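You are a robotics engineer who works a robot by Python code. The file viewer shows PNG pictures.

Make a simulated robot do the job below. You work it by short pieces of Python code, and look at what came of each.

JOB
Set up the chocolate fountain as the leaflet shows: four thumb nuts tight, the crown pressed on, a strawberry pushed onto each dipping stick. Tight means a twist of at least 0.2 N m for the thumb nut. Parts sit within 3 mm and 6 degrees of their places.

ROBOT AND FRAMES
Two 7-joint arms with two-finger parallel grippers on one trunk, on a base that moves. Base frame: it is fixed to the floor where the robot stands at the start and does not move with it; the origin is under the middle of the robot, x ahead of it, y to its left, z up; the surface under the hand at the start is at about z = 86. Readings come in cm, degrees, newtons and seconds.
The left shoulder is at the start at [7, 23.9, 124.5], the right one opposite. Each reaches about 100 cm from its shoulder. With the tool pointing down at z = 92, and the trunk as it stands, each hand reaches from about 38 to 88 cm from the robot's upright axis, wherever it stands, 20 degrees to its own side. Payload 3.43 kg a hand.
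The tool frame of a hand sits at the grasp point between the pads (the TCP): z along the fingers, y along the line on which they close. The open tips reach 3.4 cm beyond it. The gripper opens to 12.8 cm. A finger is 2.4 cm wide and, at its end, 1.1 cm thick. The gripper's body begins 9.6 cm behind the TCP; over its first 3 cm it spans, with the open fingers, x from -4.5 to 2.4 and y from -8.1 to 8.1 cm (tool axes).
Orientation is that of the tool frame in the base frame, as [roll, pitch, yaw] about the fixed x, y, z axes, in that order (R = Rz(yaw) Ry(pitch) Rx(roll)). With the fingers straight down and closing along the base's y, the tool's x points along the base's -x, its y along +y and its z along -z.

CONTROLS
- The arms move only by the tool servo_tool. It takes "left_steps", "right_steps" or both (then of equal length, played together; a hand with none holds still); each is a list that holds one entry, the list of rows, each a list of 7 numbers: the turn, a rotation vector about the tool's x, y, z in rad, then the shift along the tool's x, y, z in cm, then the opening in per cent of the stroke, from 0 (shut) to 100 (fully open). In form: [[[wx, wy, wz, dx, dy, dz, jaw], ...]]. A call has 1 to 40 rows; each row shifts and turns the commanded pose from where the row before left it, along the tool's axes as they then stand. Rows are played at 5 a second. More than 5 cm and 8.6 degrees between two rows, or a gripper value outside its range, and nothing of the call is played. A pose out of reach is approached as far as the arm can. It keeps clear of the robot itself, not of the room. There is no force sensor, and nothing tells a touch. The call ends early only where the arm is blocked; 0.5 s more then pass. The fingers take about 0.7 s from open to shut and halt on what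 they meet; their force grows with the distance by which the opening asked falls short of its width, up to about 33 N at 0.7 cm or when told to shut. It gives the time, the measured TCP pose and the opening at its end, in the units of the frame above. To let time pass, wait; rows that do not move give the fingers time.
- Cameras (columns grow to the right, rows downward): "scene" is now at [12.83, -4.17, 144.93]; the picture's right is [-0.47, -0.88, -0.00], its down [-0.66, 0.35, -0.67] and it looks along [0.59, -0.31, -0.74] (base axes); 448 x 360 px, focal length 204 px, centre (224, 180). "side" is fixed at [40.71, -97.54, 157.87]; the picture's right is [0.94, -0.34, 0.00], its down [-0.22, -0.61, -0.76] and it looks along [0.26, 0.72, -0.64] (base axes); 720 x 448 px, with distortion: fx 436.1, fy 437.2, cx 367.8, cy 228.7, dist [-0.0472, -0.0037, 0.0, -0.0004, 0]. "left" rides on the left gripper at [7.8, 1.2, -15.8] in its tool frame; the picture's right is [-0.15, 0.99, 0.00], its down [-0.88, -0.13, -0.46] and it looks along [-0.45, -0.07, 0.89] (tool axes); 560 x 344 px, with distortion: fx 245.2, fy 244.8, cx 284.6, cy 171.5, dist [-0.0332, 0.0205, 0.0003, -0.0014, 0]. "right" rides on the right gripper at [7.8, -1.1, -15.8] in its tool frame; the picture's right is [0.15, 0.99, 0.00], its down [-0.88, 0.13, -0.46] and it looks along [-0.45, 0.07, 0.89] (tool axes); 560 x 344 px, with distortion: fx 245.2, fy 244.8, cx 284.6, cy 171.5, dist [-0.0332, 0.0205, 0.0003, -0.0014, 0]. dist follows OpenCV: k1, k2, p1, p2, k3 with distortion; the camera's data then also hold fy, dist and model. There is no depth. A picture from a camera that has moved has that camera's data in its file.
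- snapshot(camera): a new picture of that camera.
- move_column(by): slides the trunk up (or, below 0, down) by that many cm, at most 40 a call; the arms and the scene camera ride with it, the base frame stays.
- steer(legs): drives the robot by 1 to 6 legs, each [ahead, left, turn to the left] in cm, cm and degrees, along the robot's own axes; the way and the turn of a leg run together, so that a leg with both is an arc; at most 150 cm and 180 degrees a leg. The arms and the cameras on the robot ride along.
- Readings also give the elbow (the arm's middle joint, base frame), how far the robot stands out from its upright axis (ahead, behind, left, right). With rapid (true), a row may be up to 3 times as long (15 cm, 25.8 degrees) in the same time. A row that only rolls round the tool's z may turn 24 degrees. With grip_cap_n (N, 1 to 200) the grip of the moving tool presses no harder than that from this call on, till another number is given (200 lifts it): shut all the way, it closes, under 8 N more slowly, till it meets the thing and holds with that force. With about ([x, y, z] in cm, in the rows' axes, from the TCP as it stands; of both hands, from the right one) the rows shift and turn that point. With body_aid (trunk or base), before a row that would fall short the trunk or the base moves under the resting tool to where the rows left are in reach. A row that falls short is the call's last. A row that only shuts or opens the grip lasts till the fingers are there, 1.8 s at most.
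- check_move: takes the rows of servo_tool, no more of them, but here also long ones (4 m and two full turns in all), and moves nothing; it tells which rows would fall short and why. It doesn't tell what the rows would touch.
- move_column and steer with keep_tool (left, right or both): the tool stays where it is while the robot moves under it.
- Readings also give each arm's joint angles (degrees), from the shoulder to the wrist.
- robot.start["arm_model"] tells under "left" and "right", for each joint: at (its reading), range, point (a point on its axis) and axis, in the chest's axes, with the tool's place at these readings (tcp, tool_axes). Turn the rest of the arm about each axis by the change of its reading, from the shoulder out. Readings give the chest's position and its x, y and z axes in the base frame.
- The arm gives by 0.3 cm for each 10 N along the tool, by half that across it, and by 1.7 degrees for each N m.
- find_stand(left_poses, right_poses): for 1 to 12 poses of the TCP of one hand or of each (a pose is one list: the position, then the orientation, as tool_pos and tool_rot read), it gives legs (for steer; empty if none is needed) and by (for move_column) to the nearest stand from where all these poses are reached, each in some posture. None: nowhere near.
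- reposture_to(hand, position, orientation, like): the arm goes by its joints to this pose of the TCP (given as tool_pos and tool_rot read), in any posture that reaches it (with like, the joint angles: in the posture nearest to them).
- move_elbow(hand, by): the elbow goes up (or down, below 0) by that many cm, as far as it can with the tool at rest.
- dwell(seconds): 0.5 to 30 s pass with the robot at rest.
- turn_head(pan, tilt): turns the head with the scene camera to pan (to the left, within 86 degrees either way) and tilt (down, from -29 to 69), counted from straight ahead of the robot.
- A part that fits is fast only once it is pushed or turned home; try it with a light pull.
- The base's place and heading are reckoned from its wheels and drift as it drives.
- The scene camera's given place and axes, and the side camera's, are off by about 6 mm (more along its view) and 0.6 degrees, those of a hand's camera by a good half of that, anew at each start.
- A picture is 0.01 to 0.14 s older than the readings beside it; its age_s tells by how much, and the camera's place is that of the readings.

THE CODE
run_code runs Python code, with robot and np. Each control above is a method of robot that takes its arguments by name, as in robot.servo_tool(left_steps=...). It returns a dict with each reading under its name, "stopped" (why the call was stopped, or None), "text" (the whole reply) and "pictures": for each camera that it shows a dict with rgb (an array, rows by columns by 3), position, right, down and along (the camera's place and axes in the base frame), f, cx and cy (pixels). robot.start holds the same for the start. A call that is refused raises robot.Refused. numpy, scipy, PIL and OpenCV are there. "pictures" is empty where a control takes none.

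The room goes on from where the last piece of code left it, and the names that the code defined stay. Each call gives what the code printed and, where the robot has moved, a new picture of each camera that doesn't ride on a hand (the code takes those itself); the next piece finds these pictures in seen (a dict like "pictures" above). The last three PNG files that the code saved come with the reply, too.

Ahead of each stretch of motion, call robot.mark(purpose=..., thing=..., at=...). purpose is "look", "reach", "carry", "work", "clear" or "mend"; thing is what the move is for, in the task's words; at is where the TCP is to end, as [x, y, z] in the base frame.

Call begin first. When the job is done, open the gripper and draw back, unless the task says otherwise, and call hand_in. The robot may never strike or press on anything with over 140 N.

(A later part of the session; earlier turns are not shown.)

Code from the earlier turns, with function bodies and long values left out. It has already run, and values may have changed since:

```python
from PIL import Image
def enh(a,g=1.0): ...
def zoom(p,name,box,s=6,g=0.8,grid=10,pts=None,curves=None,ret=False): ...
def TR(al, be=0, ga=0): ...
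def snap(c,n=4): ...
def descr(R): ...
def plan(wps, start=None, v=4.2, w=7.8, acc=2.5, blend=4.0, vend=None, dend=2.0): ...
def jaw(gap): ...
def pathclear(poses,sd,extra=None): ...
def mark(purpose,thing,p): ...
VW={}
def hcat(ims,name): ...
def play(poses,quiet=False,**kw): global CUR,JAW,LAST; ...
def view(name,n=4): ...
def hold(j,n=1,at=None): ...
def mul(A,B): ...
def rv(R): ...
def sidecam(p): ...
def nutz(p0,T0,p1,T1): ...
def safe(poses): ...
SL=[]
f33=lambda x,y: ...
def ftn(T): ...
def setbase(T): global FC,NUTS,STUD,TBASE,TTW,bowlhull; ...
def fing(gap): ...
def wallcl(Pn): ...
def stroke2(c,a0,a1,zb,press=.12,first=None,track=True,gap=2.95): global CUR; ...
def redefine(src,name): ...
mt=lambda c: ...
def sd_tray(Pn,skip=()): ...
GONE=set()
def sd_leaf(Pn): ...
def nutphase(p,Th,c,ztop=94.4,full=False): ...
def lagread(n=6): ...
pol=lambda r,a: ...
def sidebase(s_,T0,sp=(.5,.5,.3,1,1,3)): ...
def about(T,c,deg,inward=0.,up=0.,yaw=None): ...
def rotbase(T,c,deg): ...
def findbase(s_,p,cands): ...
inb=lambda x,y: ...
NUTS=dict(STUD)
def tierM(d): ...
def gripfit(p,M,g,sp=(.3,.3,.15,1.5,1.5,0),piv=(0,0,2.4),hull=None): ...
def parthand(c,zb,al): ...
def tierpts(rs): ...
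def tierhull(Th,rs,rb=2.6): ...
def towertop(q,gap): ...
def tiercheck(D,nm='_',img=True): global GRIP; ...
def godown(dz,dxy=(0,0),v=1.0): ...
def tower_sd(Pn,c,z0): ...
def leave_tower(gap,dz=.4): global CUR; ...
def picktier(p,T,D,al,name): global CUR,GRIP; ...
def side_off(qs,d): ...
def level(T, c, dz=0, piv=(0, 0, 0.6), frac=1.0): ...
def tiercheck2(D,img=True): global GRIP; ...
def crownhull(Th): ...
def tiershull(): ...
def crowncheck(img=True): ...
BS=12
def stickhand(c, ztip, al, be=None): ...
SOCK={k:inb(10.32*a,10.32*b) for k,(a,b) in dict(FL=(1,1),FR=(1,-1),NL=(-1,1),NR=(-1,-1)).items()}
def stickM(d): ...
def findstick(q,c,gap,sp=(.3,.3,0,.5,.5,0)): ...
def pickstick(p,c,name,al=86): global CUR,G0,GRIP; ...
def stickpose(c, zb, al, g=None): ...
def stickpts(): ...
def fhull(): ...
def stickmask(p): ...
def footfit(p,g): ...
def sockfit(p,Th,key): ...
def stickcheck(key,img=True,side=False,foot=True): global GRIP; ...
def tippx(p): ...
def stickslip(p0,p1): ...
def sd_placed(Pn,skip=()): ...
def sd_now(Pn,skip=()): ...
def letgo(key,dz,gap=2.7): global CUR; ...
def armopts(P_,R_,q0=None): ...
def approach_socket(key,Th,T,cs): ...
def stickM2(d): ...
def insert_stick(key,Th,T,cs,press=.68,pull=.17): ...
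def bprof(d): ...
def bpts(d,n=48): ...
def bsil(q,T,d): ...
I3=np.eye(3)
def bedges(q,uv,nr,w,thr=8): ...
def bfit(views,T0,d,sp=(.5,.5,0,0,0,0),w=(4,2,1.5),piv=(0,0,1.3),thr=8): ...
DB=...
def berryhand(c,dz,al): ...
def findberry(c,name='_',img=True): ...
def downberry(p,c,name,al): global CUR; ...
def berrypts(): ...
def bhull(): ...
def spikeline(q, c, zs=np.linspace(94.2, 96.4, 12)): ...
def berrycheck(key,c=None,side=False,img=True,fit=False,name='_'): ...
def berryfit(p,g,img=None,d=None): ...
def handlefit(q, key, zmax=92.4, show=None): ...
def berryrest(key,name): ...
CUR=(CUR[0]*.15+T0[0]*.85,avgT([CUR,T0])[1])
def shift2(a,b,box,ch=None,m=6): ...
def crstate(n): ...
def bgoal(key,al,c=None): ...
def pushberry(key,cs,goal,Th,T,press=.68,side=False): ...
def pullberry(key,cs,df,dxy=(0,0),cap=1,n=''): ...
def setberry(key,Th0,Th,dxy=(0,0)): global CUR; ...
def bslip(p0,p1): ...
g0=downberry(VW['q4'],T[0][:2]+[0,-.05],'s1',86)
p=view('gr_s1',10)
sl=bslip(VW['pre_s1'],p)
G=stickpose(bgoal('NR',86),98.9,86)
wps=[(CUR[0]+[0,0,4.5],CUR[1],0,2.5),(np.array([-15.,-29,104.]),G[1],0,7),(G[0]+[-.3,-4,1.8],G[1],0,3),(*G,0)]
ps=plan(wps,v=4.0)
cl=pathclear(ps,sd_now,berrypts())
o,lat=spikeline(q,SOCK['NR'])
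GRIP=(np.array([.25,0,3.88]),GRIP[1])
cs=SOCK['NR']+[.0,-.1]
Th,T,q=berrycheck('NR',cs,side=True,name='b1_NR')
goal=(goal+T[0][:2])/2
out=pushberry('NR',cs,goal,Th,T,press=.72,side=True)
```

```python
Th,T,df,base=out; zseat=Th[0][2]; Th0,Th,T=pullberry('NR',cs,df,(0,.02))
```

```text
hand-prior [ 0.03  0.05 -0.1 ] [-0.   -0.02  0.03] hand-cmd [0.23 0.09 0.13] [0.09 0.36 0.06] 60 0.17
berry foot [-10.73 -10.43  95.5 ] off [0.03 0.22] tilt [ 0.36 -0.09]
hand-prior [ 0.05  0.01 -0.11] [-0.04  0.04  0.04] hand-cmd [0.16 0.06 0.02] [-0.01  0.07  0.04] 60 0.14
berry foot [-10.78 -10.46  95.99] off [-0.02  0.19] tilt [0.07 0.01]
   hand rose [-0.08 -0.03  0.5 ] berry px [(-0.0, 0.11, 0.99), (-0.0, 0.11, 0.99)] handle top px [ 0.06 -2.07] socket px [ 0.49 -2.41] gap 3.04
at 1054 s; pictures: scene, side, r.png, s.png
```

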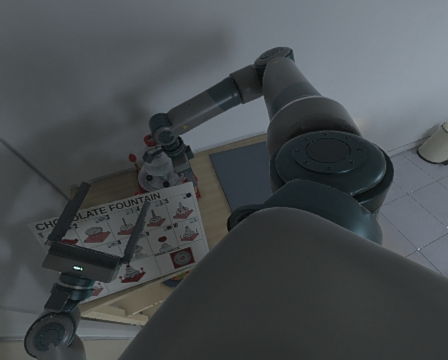

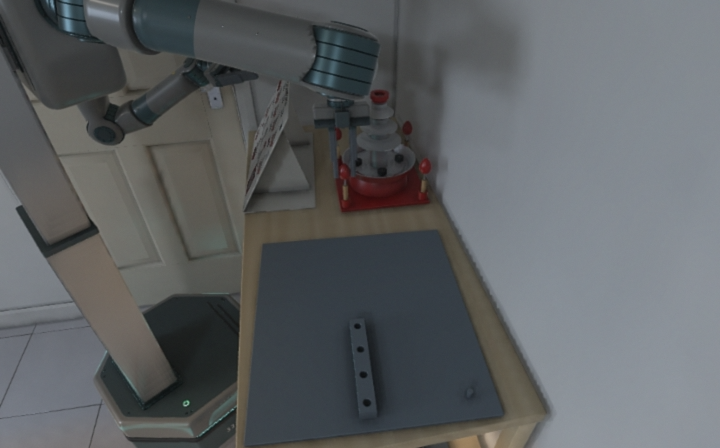

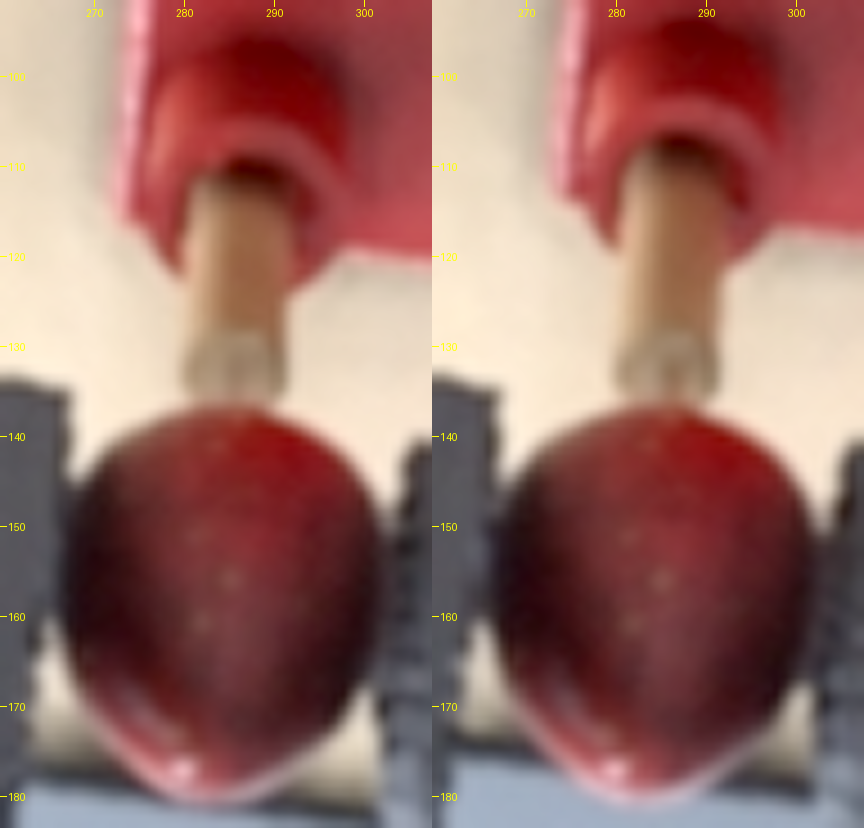

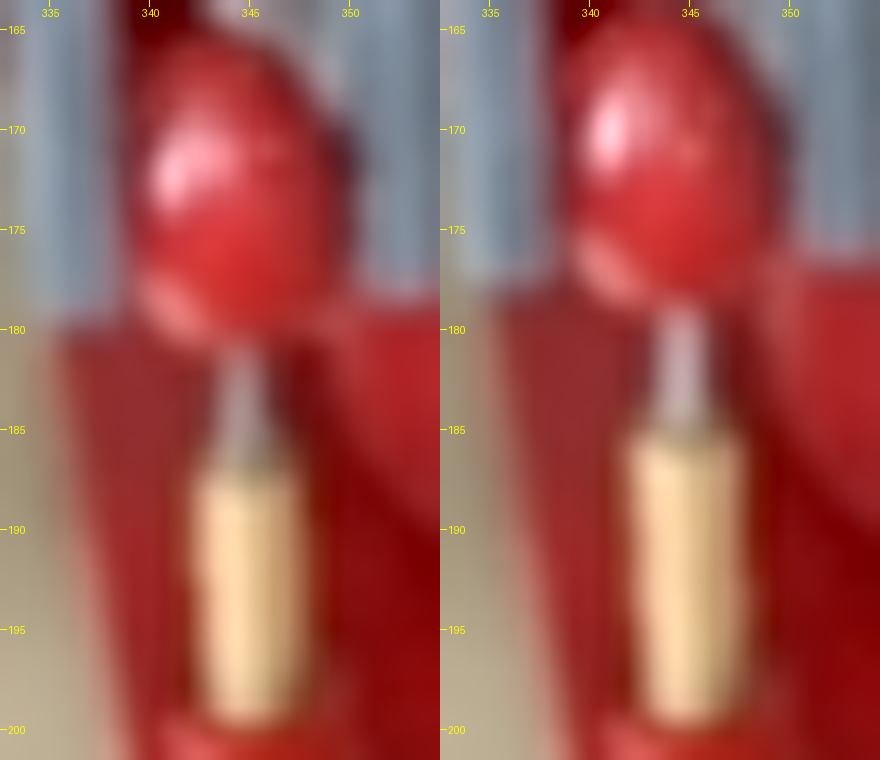

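```python
setberry('NR',(np.r_[Th0[0][:2],zseat+.04],Th0[1]),Th,(.03,.05))
Gp=(np.array([-14.,-42,116.]),TR(86,BS))
wps=[(np.r_[CUR[0][:2],106.],CUR[1],jaw(4.9),2),(np.array([-11.8,-20,111.]),Gp[1],jaw(7),6),(*Gp,100)]
ps=plan(wps,v=4.0); cl=pathclear(ps,sd_now); print(len(ps),cl); assert cl[3:].min()>2
mark('clear','strawberry',Gp[0]); play(safe(ps),grip_cap_n=200)
SF=sidecam(snap('side',40)); zoom(SF,'s.png',(322,80,440,218),8,grid=10)
pcF=snap('scene',30); zoom(pcF,'t.png',(115,120,210,205),10,grid=10)
```

```text
hand-prior [ 0.03  0.01 -0.02] [-0.03  0.03  0.07] hand-cmd [0.29 0.06 0.05] [-0.13  0.29  0.05] 58 0.13
berry rests [-10.73 -10.45  95.55] off [0.03 0.1 ] {'n': 54, 'inl': 32, 'med': 0.28, 'mean': 0.25}
handle top off [-0.03 -0.14] tip off [-0.06 -0.26] 21 14 0.28
r.png px = 244.562 + x/8, 94.5625 + y/8
13 [ 0.7  0.7  2.7  5.   8.  10.7 13.9 16.8 19.  20.8 20.6 20.6 20.5]
t=1058.5 stop=None read tips [-14.14 -42.74 112.68] ori [86.1 11.9 -0.2] gap 12.6 q [87.2, 112.7, -90.6, 123.8, -98.7, 95.8, -40.1] elbow [-40. -59. 141.] chest z 140.45
   read-cmd [-0.1  -0.04  0.01] rot [ 0.09 -0.2   0.14] | cam-cmd [-0.09 -0.09 -0.12] rot [ 0.06 -0.09  0.2 ]
s.png px = 321.562 + x/8, 79.5625 + y/8
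t.png px = 114.55 + x/10, 119.55 + y/10
at 1059 s; pictures: scene, side, r.png, s.png, t.png
```

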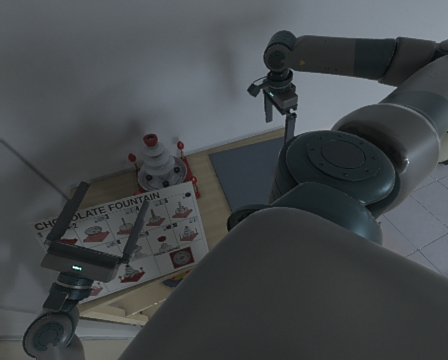

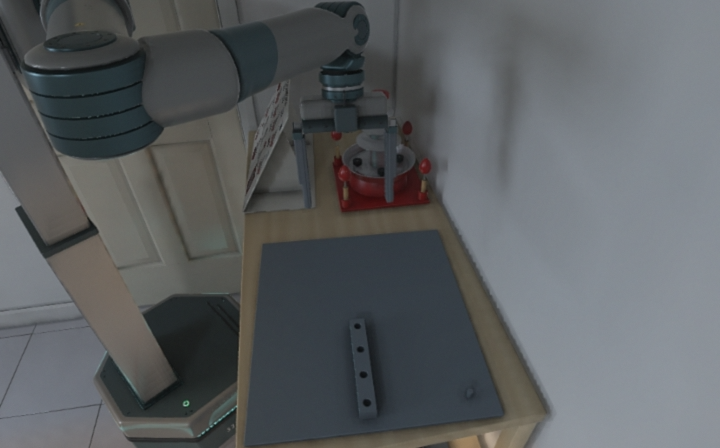

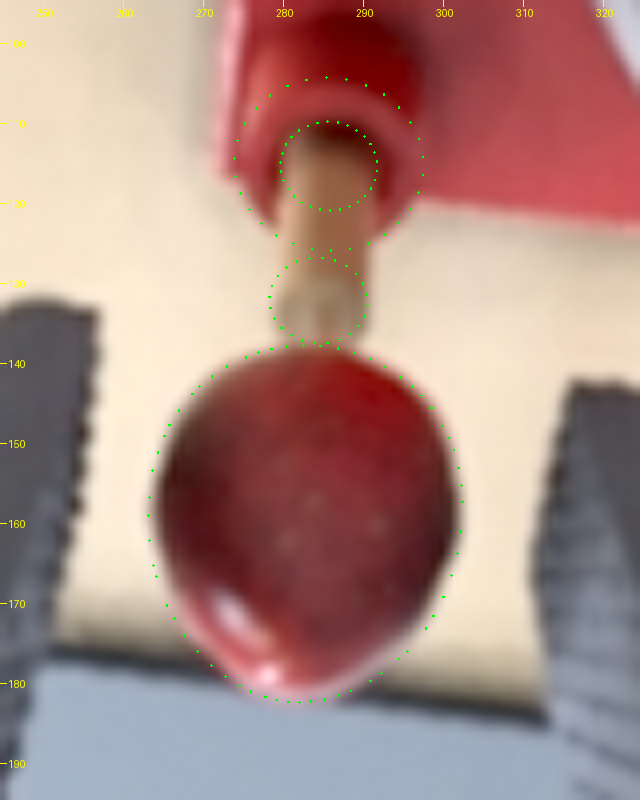

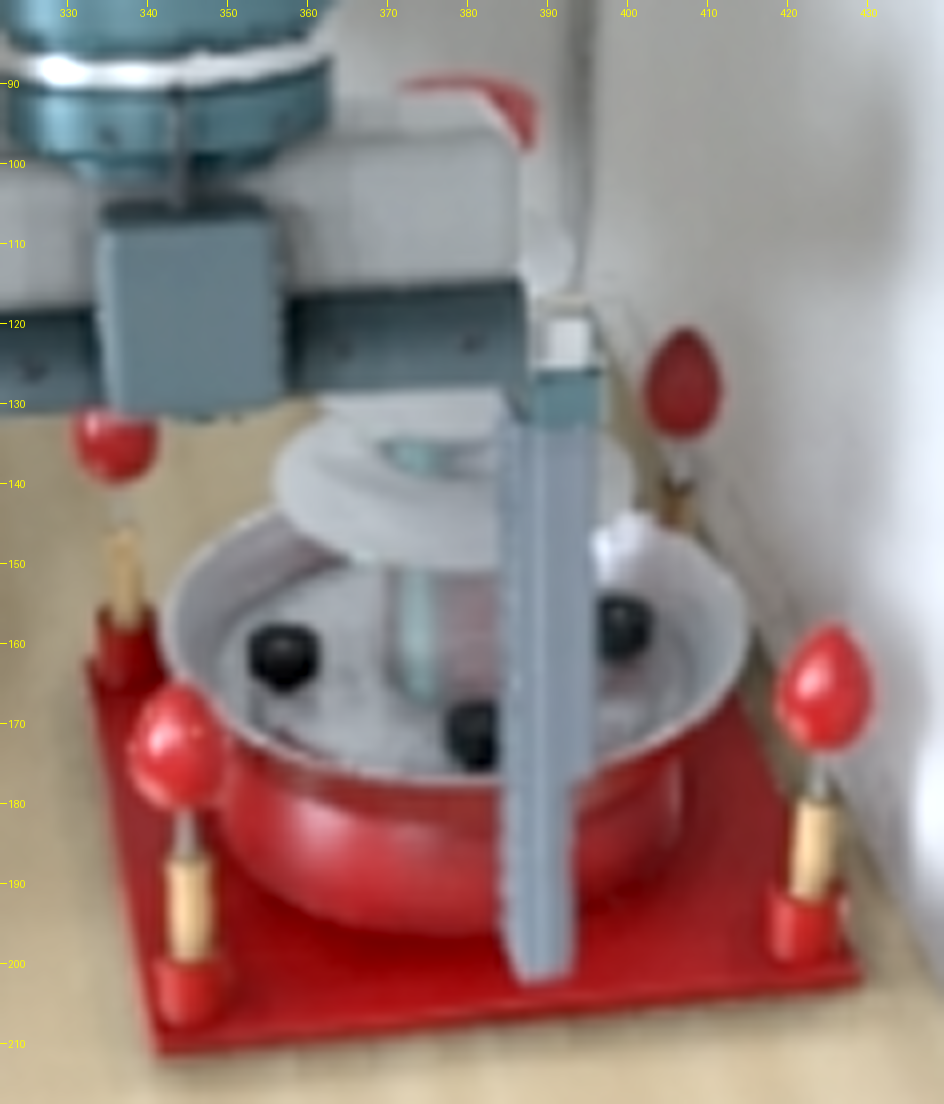

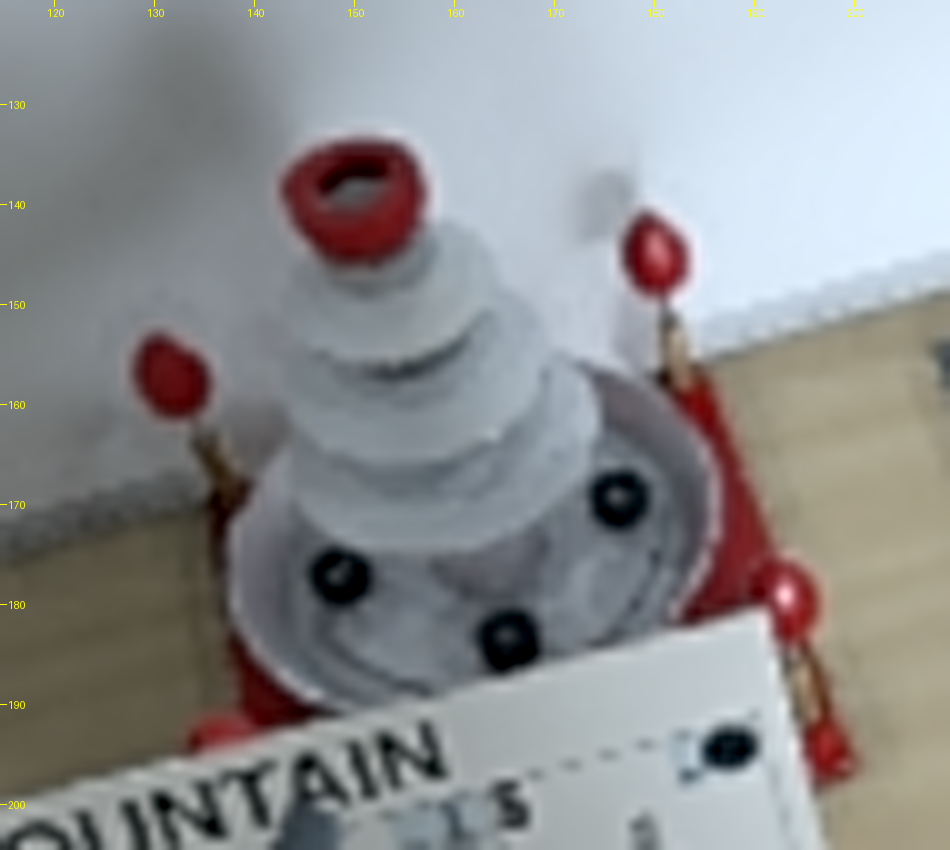

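```python
for key in ('FR','FL','NR','NL'):
    c=SOCK[key]; views=[]
    mk=np.zeros((448,720),bool); mk[:132,:398]=True
    Tb,i=bfit([(SF,mk)],(np.r_[c,95.1],I3),DB,sp=(.3,.01,.3,0,0,0),w=(2,1.5,1.5)); print(key,'side fit: u off %.2f foot z %.2f'%(Tb[0][0]-c[0],Tb[0][2]),i)
pr=view('final',10); Image.fromarray(enh(pr['rgb'].astype(np.float32),.7)).resize((1120,688)).save('r.png')
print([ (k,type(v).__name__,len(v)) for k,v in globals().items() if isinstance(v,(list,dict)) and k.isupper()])
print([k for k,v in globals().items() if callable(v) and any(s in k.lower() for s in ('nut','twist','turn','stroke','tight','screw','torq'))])
```

```text
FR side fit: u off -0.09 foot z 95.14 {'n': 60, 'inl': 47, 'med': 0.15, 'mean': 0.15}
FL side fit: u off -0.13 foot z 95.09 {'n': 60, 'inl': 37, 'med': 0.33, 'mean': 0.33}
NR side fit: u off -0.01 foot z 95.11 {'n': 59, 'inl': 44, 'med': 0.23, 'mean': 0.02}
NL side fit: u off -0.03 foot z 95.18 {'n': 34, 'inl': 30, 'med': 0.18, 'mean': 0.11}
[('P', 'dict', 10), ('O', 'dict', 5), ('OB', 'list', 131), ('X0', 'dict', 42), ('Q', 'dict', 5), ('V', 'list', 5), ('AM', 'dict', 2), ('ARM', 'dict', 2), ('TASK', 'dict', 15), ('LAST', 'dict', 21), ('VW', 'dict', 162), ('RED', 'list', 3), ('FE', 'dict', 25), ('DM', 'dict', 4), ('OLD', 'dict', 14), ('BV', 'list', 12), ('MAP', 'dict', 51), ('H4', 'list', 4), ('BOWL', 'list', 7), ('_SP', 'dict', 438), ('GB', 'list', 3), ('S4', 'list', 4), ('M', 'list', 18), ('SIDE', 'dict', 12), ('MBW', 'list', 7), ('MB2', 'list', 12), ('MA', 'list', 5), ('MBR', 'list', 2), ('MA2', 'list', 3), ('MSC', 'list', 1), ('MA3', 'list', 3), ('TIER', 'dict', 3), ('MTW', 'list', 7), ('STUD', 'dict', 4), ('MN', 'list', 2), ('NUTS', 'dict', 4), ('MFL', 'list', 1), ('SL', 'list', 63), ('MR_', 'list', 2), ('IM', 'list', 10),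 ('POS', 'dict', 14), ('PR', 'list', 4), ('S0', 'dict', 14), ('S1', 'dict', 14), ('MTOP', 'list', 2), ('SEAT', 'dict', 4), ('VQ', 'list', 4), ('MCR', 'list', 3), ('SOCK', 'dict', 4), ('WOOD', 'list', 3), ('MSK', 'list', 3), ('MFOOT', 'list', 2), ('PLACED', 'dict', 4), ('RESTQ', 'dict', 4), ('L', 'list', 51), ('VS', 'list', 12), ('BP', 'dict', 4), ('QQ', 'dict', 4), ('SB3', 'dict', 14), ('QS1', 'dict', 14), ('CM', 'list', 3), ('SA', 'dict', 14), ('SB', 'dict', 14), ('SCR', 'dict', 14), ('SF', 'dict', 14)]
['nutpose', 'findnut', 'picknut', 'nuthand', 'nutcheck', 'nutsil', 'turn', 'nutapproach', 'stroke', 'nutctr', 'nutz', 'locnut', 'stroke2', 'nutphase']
at 1059 s; pictures: r.png
```

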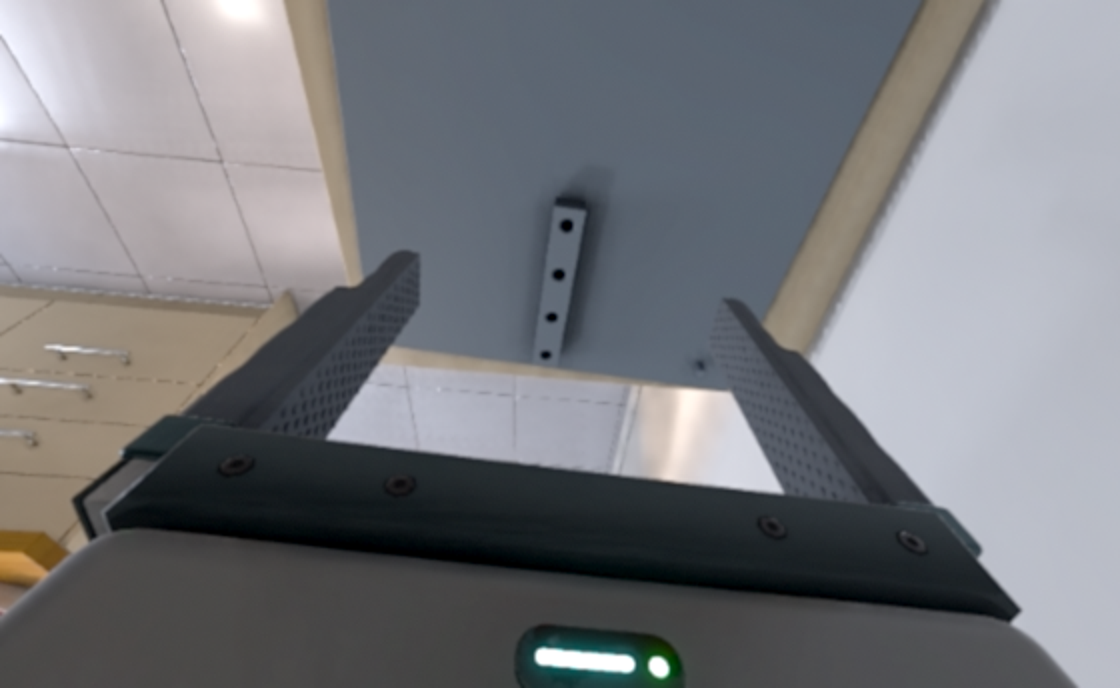

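```python
for x in SL:
    print({k:(np.round(v,2) if isinstance(v,(float,np.floating,np.ndarray)) and np.size(v)<5 else (v if isinstance(v,(str,int)) else type(v).__name__)) for k,v in x.items()} if isinstance(x,dict) else [np.round(v,2) if isinstance(v,(float,int,np.floating)) else (v if isinstance(v,str) else type(v).__name__) for v in x])
```

```text
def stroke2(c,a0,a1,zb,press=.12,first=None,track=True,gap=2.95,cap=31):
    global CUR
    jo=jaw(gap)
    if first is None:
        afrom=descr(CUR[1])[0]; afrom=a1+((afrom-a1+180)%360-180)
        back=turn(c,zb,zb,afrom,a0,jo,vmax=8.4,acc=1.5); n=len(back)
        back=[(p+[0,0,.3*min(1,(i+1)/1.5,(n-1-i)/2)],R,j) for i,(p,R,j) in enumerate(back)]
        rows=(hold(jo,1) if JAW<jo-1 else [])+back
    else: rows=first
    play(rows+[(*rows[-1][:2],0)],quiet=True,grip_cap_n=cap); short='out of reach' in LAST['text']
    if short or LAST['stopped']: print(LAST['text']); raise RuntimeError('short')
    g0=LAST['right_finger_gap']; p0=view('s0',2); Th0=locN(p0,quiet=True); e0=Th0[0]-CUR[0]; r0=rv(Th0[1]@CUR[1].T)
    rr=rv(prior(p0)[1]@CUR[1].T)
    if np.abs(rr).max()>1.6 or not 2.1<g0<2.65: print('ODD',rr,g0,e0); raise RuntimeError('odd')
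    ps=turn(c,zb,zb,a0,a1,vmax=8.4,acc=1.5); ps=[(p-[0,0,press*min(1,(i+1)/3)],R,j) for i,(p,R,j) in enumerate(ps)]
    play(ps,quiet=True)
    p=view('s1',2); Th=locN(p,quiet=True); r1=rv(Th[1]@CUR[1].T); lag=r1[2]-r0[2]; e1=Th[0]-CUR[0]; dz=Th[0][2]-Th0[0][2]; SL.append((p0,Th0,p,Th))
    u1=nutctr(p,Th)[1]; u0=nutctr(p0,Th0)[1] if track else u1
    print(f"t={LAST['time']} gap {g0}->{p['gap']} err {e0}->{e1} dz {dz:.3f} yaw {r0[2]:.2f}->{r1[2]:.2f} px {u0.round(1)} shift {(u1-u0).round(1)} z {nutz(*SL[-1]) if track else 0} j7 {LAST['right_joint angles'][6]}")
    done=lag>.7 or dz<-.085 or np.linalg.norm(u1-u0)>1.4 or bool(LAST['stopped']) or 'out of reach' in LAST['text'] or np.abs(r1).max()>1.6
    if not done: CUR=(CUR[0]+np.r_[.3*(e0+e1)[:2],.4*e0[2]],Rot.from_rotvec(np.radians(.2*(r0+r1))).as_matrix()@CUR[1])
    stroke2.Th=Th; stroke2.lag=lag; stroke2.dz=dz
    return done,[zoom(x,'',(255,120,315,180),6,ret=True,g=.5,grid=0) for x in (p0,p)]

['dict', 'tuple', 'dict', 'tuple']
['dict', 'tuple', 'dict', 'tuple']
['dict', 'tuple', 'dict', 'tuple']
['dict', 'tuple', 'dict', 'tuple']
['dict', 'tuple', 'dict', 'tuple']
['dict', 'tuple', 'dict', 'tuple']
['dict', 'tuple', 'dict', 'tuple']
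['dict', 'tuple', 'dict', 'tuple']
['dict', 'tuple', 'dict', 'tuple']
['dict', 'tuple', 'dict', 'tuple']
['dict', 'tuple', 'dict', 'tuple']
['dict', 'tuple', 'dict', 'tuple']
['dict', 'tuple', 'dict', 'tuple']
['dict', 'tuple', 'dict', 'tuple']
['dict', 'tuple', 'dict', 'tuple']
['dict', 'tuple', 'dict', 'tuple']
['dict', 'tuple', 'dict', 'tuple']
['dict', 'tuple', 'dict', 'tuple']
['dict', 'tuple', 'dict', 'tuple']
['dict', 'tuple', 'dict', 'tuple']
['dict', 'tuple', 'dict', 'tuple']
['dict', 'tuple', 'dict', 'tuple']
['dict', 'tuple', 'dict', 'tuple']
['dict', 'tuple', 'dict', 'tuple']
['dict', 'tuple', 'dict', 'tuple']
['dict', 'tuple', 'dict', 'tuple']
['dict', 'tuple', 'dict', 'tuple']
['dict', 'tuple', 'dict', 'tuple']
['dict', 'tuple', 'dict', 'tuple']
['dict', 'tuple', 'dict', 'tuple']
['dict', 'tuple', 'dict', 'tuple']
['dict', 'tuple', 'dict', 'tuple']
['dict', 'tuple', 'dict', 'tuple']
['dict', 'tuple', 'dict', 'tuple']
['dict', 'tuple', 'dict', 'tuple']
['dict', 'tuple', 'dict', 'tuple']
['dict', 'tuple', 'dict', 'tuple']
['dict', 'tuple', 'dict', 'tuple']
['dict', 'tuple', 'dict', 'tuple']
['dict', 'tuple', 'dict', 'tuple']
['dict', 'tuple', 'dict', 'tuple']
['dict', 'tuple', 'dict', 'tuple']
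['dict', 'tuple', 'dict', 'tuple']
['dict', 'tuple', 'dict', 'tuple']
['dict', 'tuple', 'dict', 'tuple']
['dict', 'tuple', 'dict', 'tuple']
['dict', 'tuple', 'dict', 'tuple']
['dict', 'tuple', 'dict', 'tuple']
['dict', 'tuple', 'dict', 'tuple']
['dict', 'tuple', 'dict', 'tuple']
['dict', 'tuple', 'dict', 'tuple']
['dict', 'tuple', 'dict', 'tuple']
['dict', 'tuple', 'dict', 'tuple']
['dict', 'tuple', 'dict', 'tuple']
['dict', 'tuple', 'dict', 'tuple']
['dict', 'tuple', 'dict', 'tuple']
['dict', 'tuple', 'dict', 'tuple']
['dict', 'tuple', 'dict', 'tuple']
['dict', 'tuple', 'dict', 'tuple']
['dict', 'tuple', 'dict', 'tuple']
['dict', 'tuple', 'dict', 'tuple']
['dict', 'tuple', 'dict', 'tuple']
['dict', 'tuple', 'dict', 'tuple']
at 1059 s; pictures: none, as the robot has not moved
```

```python
for j,(p0,Th0_,p1,Th1) in enumerate(SL):
    n=min(NUTS,key=lambda k:np.linalg.norm(NUTS[k]-(Th1[0]+3*Th1[1][:,2])[:2]))
    y0=rv(Th0_[1]@p0['cmd'][1].T)[2]; y1=rv(Th1[1]@p1['cmd'][1].T)[2]
    print(j,n,'yaw err %.2f -> %.2f  lag %.2f'%(y0,y1,y1-y0),'gap',p0['gap'],p1['gap'],'turn %.0f'%(descr(p1['cmd'][1])[0]-descr(p0['cmd'][1])[0]))
```

```text
0 F yaw err 0.36 -> 0.42  lag 0.06 gap 2.45 2.47 turn 268
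1 F yaw err 0.37 -> 0.33  lag -0.04 gap 2.47 2.47 turn 268
2 F yaw err -0.16 -> 0.18  lag 0.34 gap 2.46 2.44 turn 265
3 F yaw err 0.02 -> 0.42  lag 0.40 gap 2.46 2.46 turn 265
4 F yaw err 0.25 -> 0.42  lag 0.17 gap 2.46 2.46 turn 265
5 F yaw err 0.02 -> 0.59  lag 0.56 gap 2.47 2.47 turn 265
6 F yaw err 0.31 -> 0.63  lag 0.32 gap 2.43 2.43 turn 265
7 F yaw err 0.42 -> 0.77  lag 0.36 gap 2.44 2.43 turn 265
8 F yaw err -0.15 -> -0.11  lag 0.04 gap 2.47 2.47 turn 265
9 F yaw err -0.16 -> -0.01  lag 0.15 gap 2.47 2.47 turn 265
10 F yaw err 0.07 -> 0.01  lag -0.06 gap 2.45 2.45 turn 265
11 F yaw err -0.03 -> 0.07  lag 0.10 gap 2.47 2.45 turn 265
12 F yaw err -0.14 -> 0.08  lag 0.22 gap 2.49 2.44 turn 265
13 F yaw err 0.12 -> 0.16  lag 0.04 gap 2.44 2.44 turn 265
14 F yaw err 0.02 -> 0.14  lag 0.12 gap 2.44 2.44 turn 265
15 F yaw err 0.11 -> 0.09  lag -0.02 gap 2.44 2.44 turn 265
16 F yaw err -0.27 -> 0.23  lag 0.50 gap 2.44 2.44 turn 265
17 F yaw err -0.25 -> 0.14  lag 0.39 gap 2.44 2.44 turn 265
18 F yaw err -8.05 -> -0.05  lag 8.00 gap 3.33 0.0 turn 265
19 F yaw err -0.01 -> 0.39  lag 0.40 gap 2.44 2.44 turn 299
20 F yaw err 0.20 -> 0.14  lag -0.06 gap 2.47 2.47 turn 299
21 F yaw err -0.07 -> 0.09  lag 0.16 gap 2.44 2.44 turn 298
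22 F yaw err 0.06 -> 0.33  lag 0.27 gap 2.5 2.48 turn 298
23 F yaw err -0.04 -> 0.14  lag 0.18 gap 2.45 2.48 turn 298
24 F yaw err -0.16 -> -0.02  lag 0.14 gap 2.46 2.49 turn 298
25 F yaw err -0.17 -> 0.37  lag 0.54 gap 2.5 2.49 turn 297
26 R yaw err 0.16 -> 0.63  lag 0.47 gap 2.5 2.44 turn -21
27 R yaw err 0.03 -> 0.27  lag 0.24 gap 2.49 2.49 turn -84
28 R yaw err -0.06 -> 0.15  lag 0.21 gap 2.48 2.48 turn -84
29 R yaw err 0.06 -> 0.41  lag 0.35 gap 2.51 2.51 turn -86
30 R yaw err 0.02 -> -0.17  lag -0.19 gap 2.49 2.49 turn -86
31 R yaw err -0.00 -> 0.14  lag 0.14 gap 2.45 2.44 turn -86
32 R yaw err 0.02 -> 0.17  lag 0.15 gap 2.46 2.46 turn -86
33 R yaw err 0.11 -> 0.33  lag 0.22 gap 2.47 2.46 turn -86
34 R yaw err -0.32 -> -0.12  lag 0.19 gap 2.49 2.49 turn -86
35 R yaw err -0.18 -> 0.09  lag 0.27 gap 2.48 2.48 turn -86
36 R yaw err 0.12 -> 0.04  lag -0.09 gap 2.51 2.51 turn -86
37 R yaw err -0.14 -> 0.09  lag 0.23 gap 2.5 2.49 turn -86
38 R yaw err -0.04 -> -0.14  lag -0.11 gap 2.44 2.44 turn -86
39 R yaw err -0.12 -> -0.19  lag -0.07 gap 2.45 2.44 turn -86
40 R yaw err -0.03 -> -0.12  lag -0.10 gap 2.47 2.47 turn -86
41 R yaw err 0.10 -> 0.03  lag -0.07 gap 2.51 2.51 turn -86
42 R yaw err -0.20 -> 0.06  lag 0.26 gap 2.49 2.49 turn -86
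43 R yaw err -0.09 -> -0.15  lag -0.06 gap 2.5 2.47 turn -86
44 R yaw err 0.06 -> -0.32  lag -0.39 gap 2.47 2.46 turn -19
45 R yaw err -0.04 -> -0.11  lag -0.07 gap 2.44 2.46 turn -85
46 N yaw err 0.37 -> 0.15  lag -0.22 gap 2.48 2.48 turn -82
47 N yaw err 0.06 -> 0.31  lag 0.25 gap 2.49 2.49 turn -82
48 N yaw err 0.20 -> -0.08  lag -0.28 gap 2.49 2.45 turn -84
49 N yaw err -0.13 -> -0.44  lag -0.30 gap 2.46 2.46 turn -84
50 N yaw err 0.06 -> -0.18  lag -0.24 gap 2.46 2.46 turn -84
51 N yaw err 0.10 -> -0.23  lag -0.33 gap 2.51 2.51 turn -84
52 N yaw err 0.17 -> -0.49  lag -0.66 gap 2.51 2.51 turn -84
53 N yaw err -0.17 -> -0.09  lag 0.08 gap 2.47 2.47 turn -84
54 N yaw err 0.01 -> 0.08  lag 0.07 gap 2.47 2.47 turn -84
55 N yaw err -0.05 -> -0.07  lag -0.02 gap 2.48 2.48 turn -84
56 N yaw err 0.01 -> 0.13  lag 0.12 gap 2.52 2.52 turn -84
57 N yaw err -0.09 -> -0.29  lag -0.20 gap 2.49 2.48 turn -84
58 N yaw err 0.02 -> -0.12  lag -0.13 gap 2.44 2.44 turn -84
59 N yaw err -0.13 -> -0.10  lag 0.03 gap 2.45 2.45 turn -84
60 N yaw err -0.22 -> -0.07  lag 0.16 gap 2.47 2.47 turn -84
61 N yaw err -0.41 -> -0.04  lag 0.37 gap 2.45 2.45 turn -84
62 N yaw err 0.01 -> 0.36  lag 0.35 gap 2.44 2.47 turn -84
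at 1059 s; pictures: none, as the robot has not moved
```

```python
for j,(p0,Th0_,p1,Th1) in enumerate(SL):
    if not (20<=j<=26 or 38<=j<=46 or j>=56): continue
    n=min(NUTS,key=lambda k:np.linalg.norm(NUTS[k]-(Th1[0]+3*Th1[1][:,2])[:2])); tr=(descr(Th1[1])[0]-descr(Th0_[1])[0]+180)%360-180
    try: a=nutphase(p0,Th0_,NUTS[n]); b=nutphase(p1,Th1,NUTS[n]); z=nutz(p0,Th0_,p1,Th1)
    except Exception as e: print(j,e); continue
    print(j,n,'hand turn %.1f (mod30 %.1f)'%(tr,tr%30),'phase',[tuple(map(float,x)) for x in a],'->',[tuple(map(float,x)) for x in b],'d %.1f %.1f'%((b[0][1]-a[0][1])%30,(b[1][1]-a[1][1])%30),'z',z,'hand z %.2f %.2f'%(Th0_[0][2],Th1[0][2]))
```

```text
20 F hand turn -61.1 (mod30 28.9) phase [(0.017, 8.5), (0.009, 8.5)] -> [(0.015, 8.2), (0.019, 7.0)] d 29.7 28.5 z [ 3.43 -0.03 92.83] hand z 97.04 97.01
21 F hand turn -61.8 (mod30 28.2) phase [(0.016, 9.2), (0.011, 9.1)] -> [(0.012, 7.7), (0.012, 7.8)] d 28.5 28.7 z [ 3.44 -0.03 92.77] hand z 97.08 97.04
22 F hand turn -61.7 (mod30 28.3) phase [(0.013, 8.3), (0.007, 5.8)] -> [(0.015, 5.8), (0.015, 4.3)] d 27.5 28.5 z [ 3.44 -0.02 92.75] hand z 97.10 97.08
23 F hand turn -61.8 (mod30 28.2) phase [(0.015, 7.5), (0.009, 9.5)] -> [(0.009, 6.9), (0.01, 7.2)] d 29.4 27.7 z [ 3.44 -0.02 92.73] hand z 97.21 97.17
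24 F hand turn -61.9 (mod30 28.1) phase [(0.015, 5.7), (0.008, 6.9)] -> [(0.02, 18.4), (0.013, 16.7)] d 12.7 9.8 z [ 3.46 -0.01 92.63] hand z 97.07 97.03
25 F hand turn -62.5 (mod30 27.5) phase [(0.019, 17.6), (0.007, 18.5)] -> [(0.01, 16.2), (0.012, 16.2)] d 28.6 27.7 z [ 3.42 -0.03 92.8 ] hand z 97.19 97.08
26 R hand turn -20.5 (mod30 9.5) phase [(0.007, 11.6), (0.019, 13.9)] -> [(0.011, 12.3), (0.006, 10.9)] d 0.7 27.0 z [ 1.92 -8.04 92.88] hand z 97.15 97.01
38 R hand turn -86.1 (mod30 3.9) phase [(0.029, 0.8), (0.004, 5.0)] -> [(0.021, 3.0), (0.015, 4.8)] d 2.2 29.8 z [-6.02 -6.61 92.76] hand z 97.11 97.10
39 R hand turn -86.1 (mod30 3.9) phase [(0.018, 0.9), (0.023, 2.1)] -> [(0.026, 9.2), (0.007, 5.3)] d 8.3 3.2 z [-6.   -6.6  92.75] hand z 97.08 97.06
40 R hand turn -86.1 (mod30 3.9) phase [(0.012, 1.1), (0.007, 1.2)] -> [(0.01, 10.6), (0.004, 25.8)] d 9.5 24.6 z [-6.02 -6.6  92.59] hand z 97.12 97.07
41 R hand turn -86.1 (mod30 3.9) phase [(0.009, 8.4), (0.006, 8.1)] -> [(0.021, 6.1), (0.009, 15.8)] d 27.7 7.7 z [-6.   -6.61 92.7 ] hand z 97.12 97.09
42 R hand turn -85.7 (mod30 4.3) phase [(0.007, 24.1), (0.016, 10.0)] -> [(0.019, 4.1), (0.007, 15.5)] d 10.0 5.5 z [-6.   -6.58 92.73] hand z 97.10 97.10
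43 R hand turn -86.1 (mod30 3.9) phase [(0.016, 26.2), (0.003, 9.6)] -> [(0.018, 4.4), (0.046, 13.7)] d 8.2 4.1 z [-6.08 -7.18 91.1 ] hand z 97.10 97.00
44 R hand turn -19.4 (mod30 10.6) phase [(0.0, 0.0), (0.0, 0.0)] -> [(0.028, 5.7), (0.008, 0.9)] d 5.7 0.9 z [-5.17 -6.5  94.75] hand z 97.03 97.05
45 R hand turn -85.1 (mod30 4.9) phase [(0.035, 1.8), (0.007, 8.7)] -> [(0.039, 2.1), (0.021, 28.4)] d 0.3 19.7 z [-6.01 -6.62 92.59] hand z 97.12 97.02
46 N hand turn -82.2 (mod30 7.8) phase [(0.009, 10.9), (0.0, 0.0)] -> [(0.009, 17.7), (0.017, 19.0)] d 6.8 19.0 z [-4.59  1.41 93.12] hand z 97.11 97.06
56 N hand turn -83.9 (mod30 6.1) phase [(0.01, 19.8), (0.013, 19.9)] -> [(0.013, 25.4), (0.015, 29.9)] d 5.6 10.0 z [-4.62  1.42 92.82] hand z 97.15 97.11
57 N hand turn -84.2 (mod30 5.8) phase [(0.019, 25.6), (0.016, 24.7)] -> [(0.023, 3.1), (0.012, 2.9)] d 7.5 8.2 z [-4.61  1.41 92.77] hand z 97.07 97.02
58 N hand turn -84.1 (mod30 5.9) phase [(0.017, 29.9), (0.006, 4.5)] -> [(0.042, 22.0), (0.042, 27.0)] d 22.1 22.5 z [-4.95  1.42 91.8 ] hand z 97.10 97.07
59 N hand turn -84.0 (mod30 6.0) phase [(0.014, 7.5), (0.005, 16.1)] -> [(0.014, 11.7), (0.001, 26.4)] d 4.2 10.3 z [-4.6   1.41 92.76] hand z 97.13 97.08
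60 N hand turn -83.8 (mod30 6.2) phase [(0.01, 16.9), (0.014, 17.4)] -> [(0.01, 22.5), (0.013, 19.7)] d 5.6 2.3 z [-4.64  1.42 92.64] hand z 97.12 97.09
61 N hand turn -83.6 (mod30 6.4) phase [(0.032, 24.5), (0.013, 23.5)] -> [(0.019, 29.3), (0.015, 4.5)] d 4.8 11.0 z [-4.64  1.43 92.63] hand z 97.12 97.08
62 N hand turn -83.6 (mod30 6.4) phase [(0.021, 0.8), (0.016, 0.7)] -> [(0.019, 25.0), (0.004, 22.1)] d 24.2 21.4 z [-4.6   1.41 92.67] hand z 97.07 97.06
at 1059 s; pictures: none, as the robot has not moved
```

Request:
hand_in()

```text
Handed in.
```

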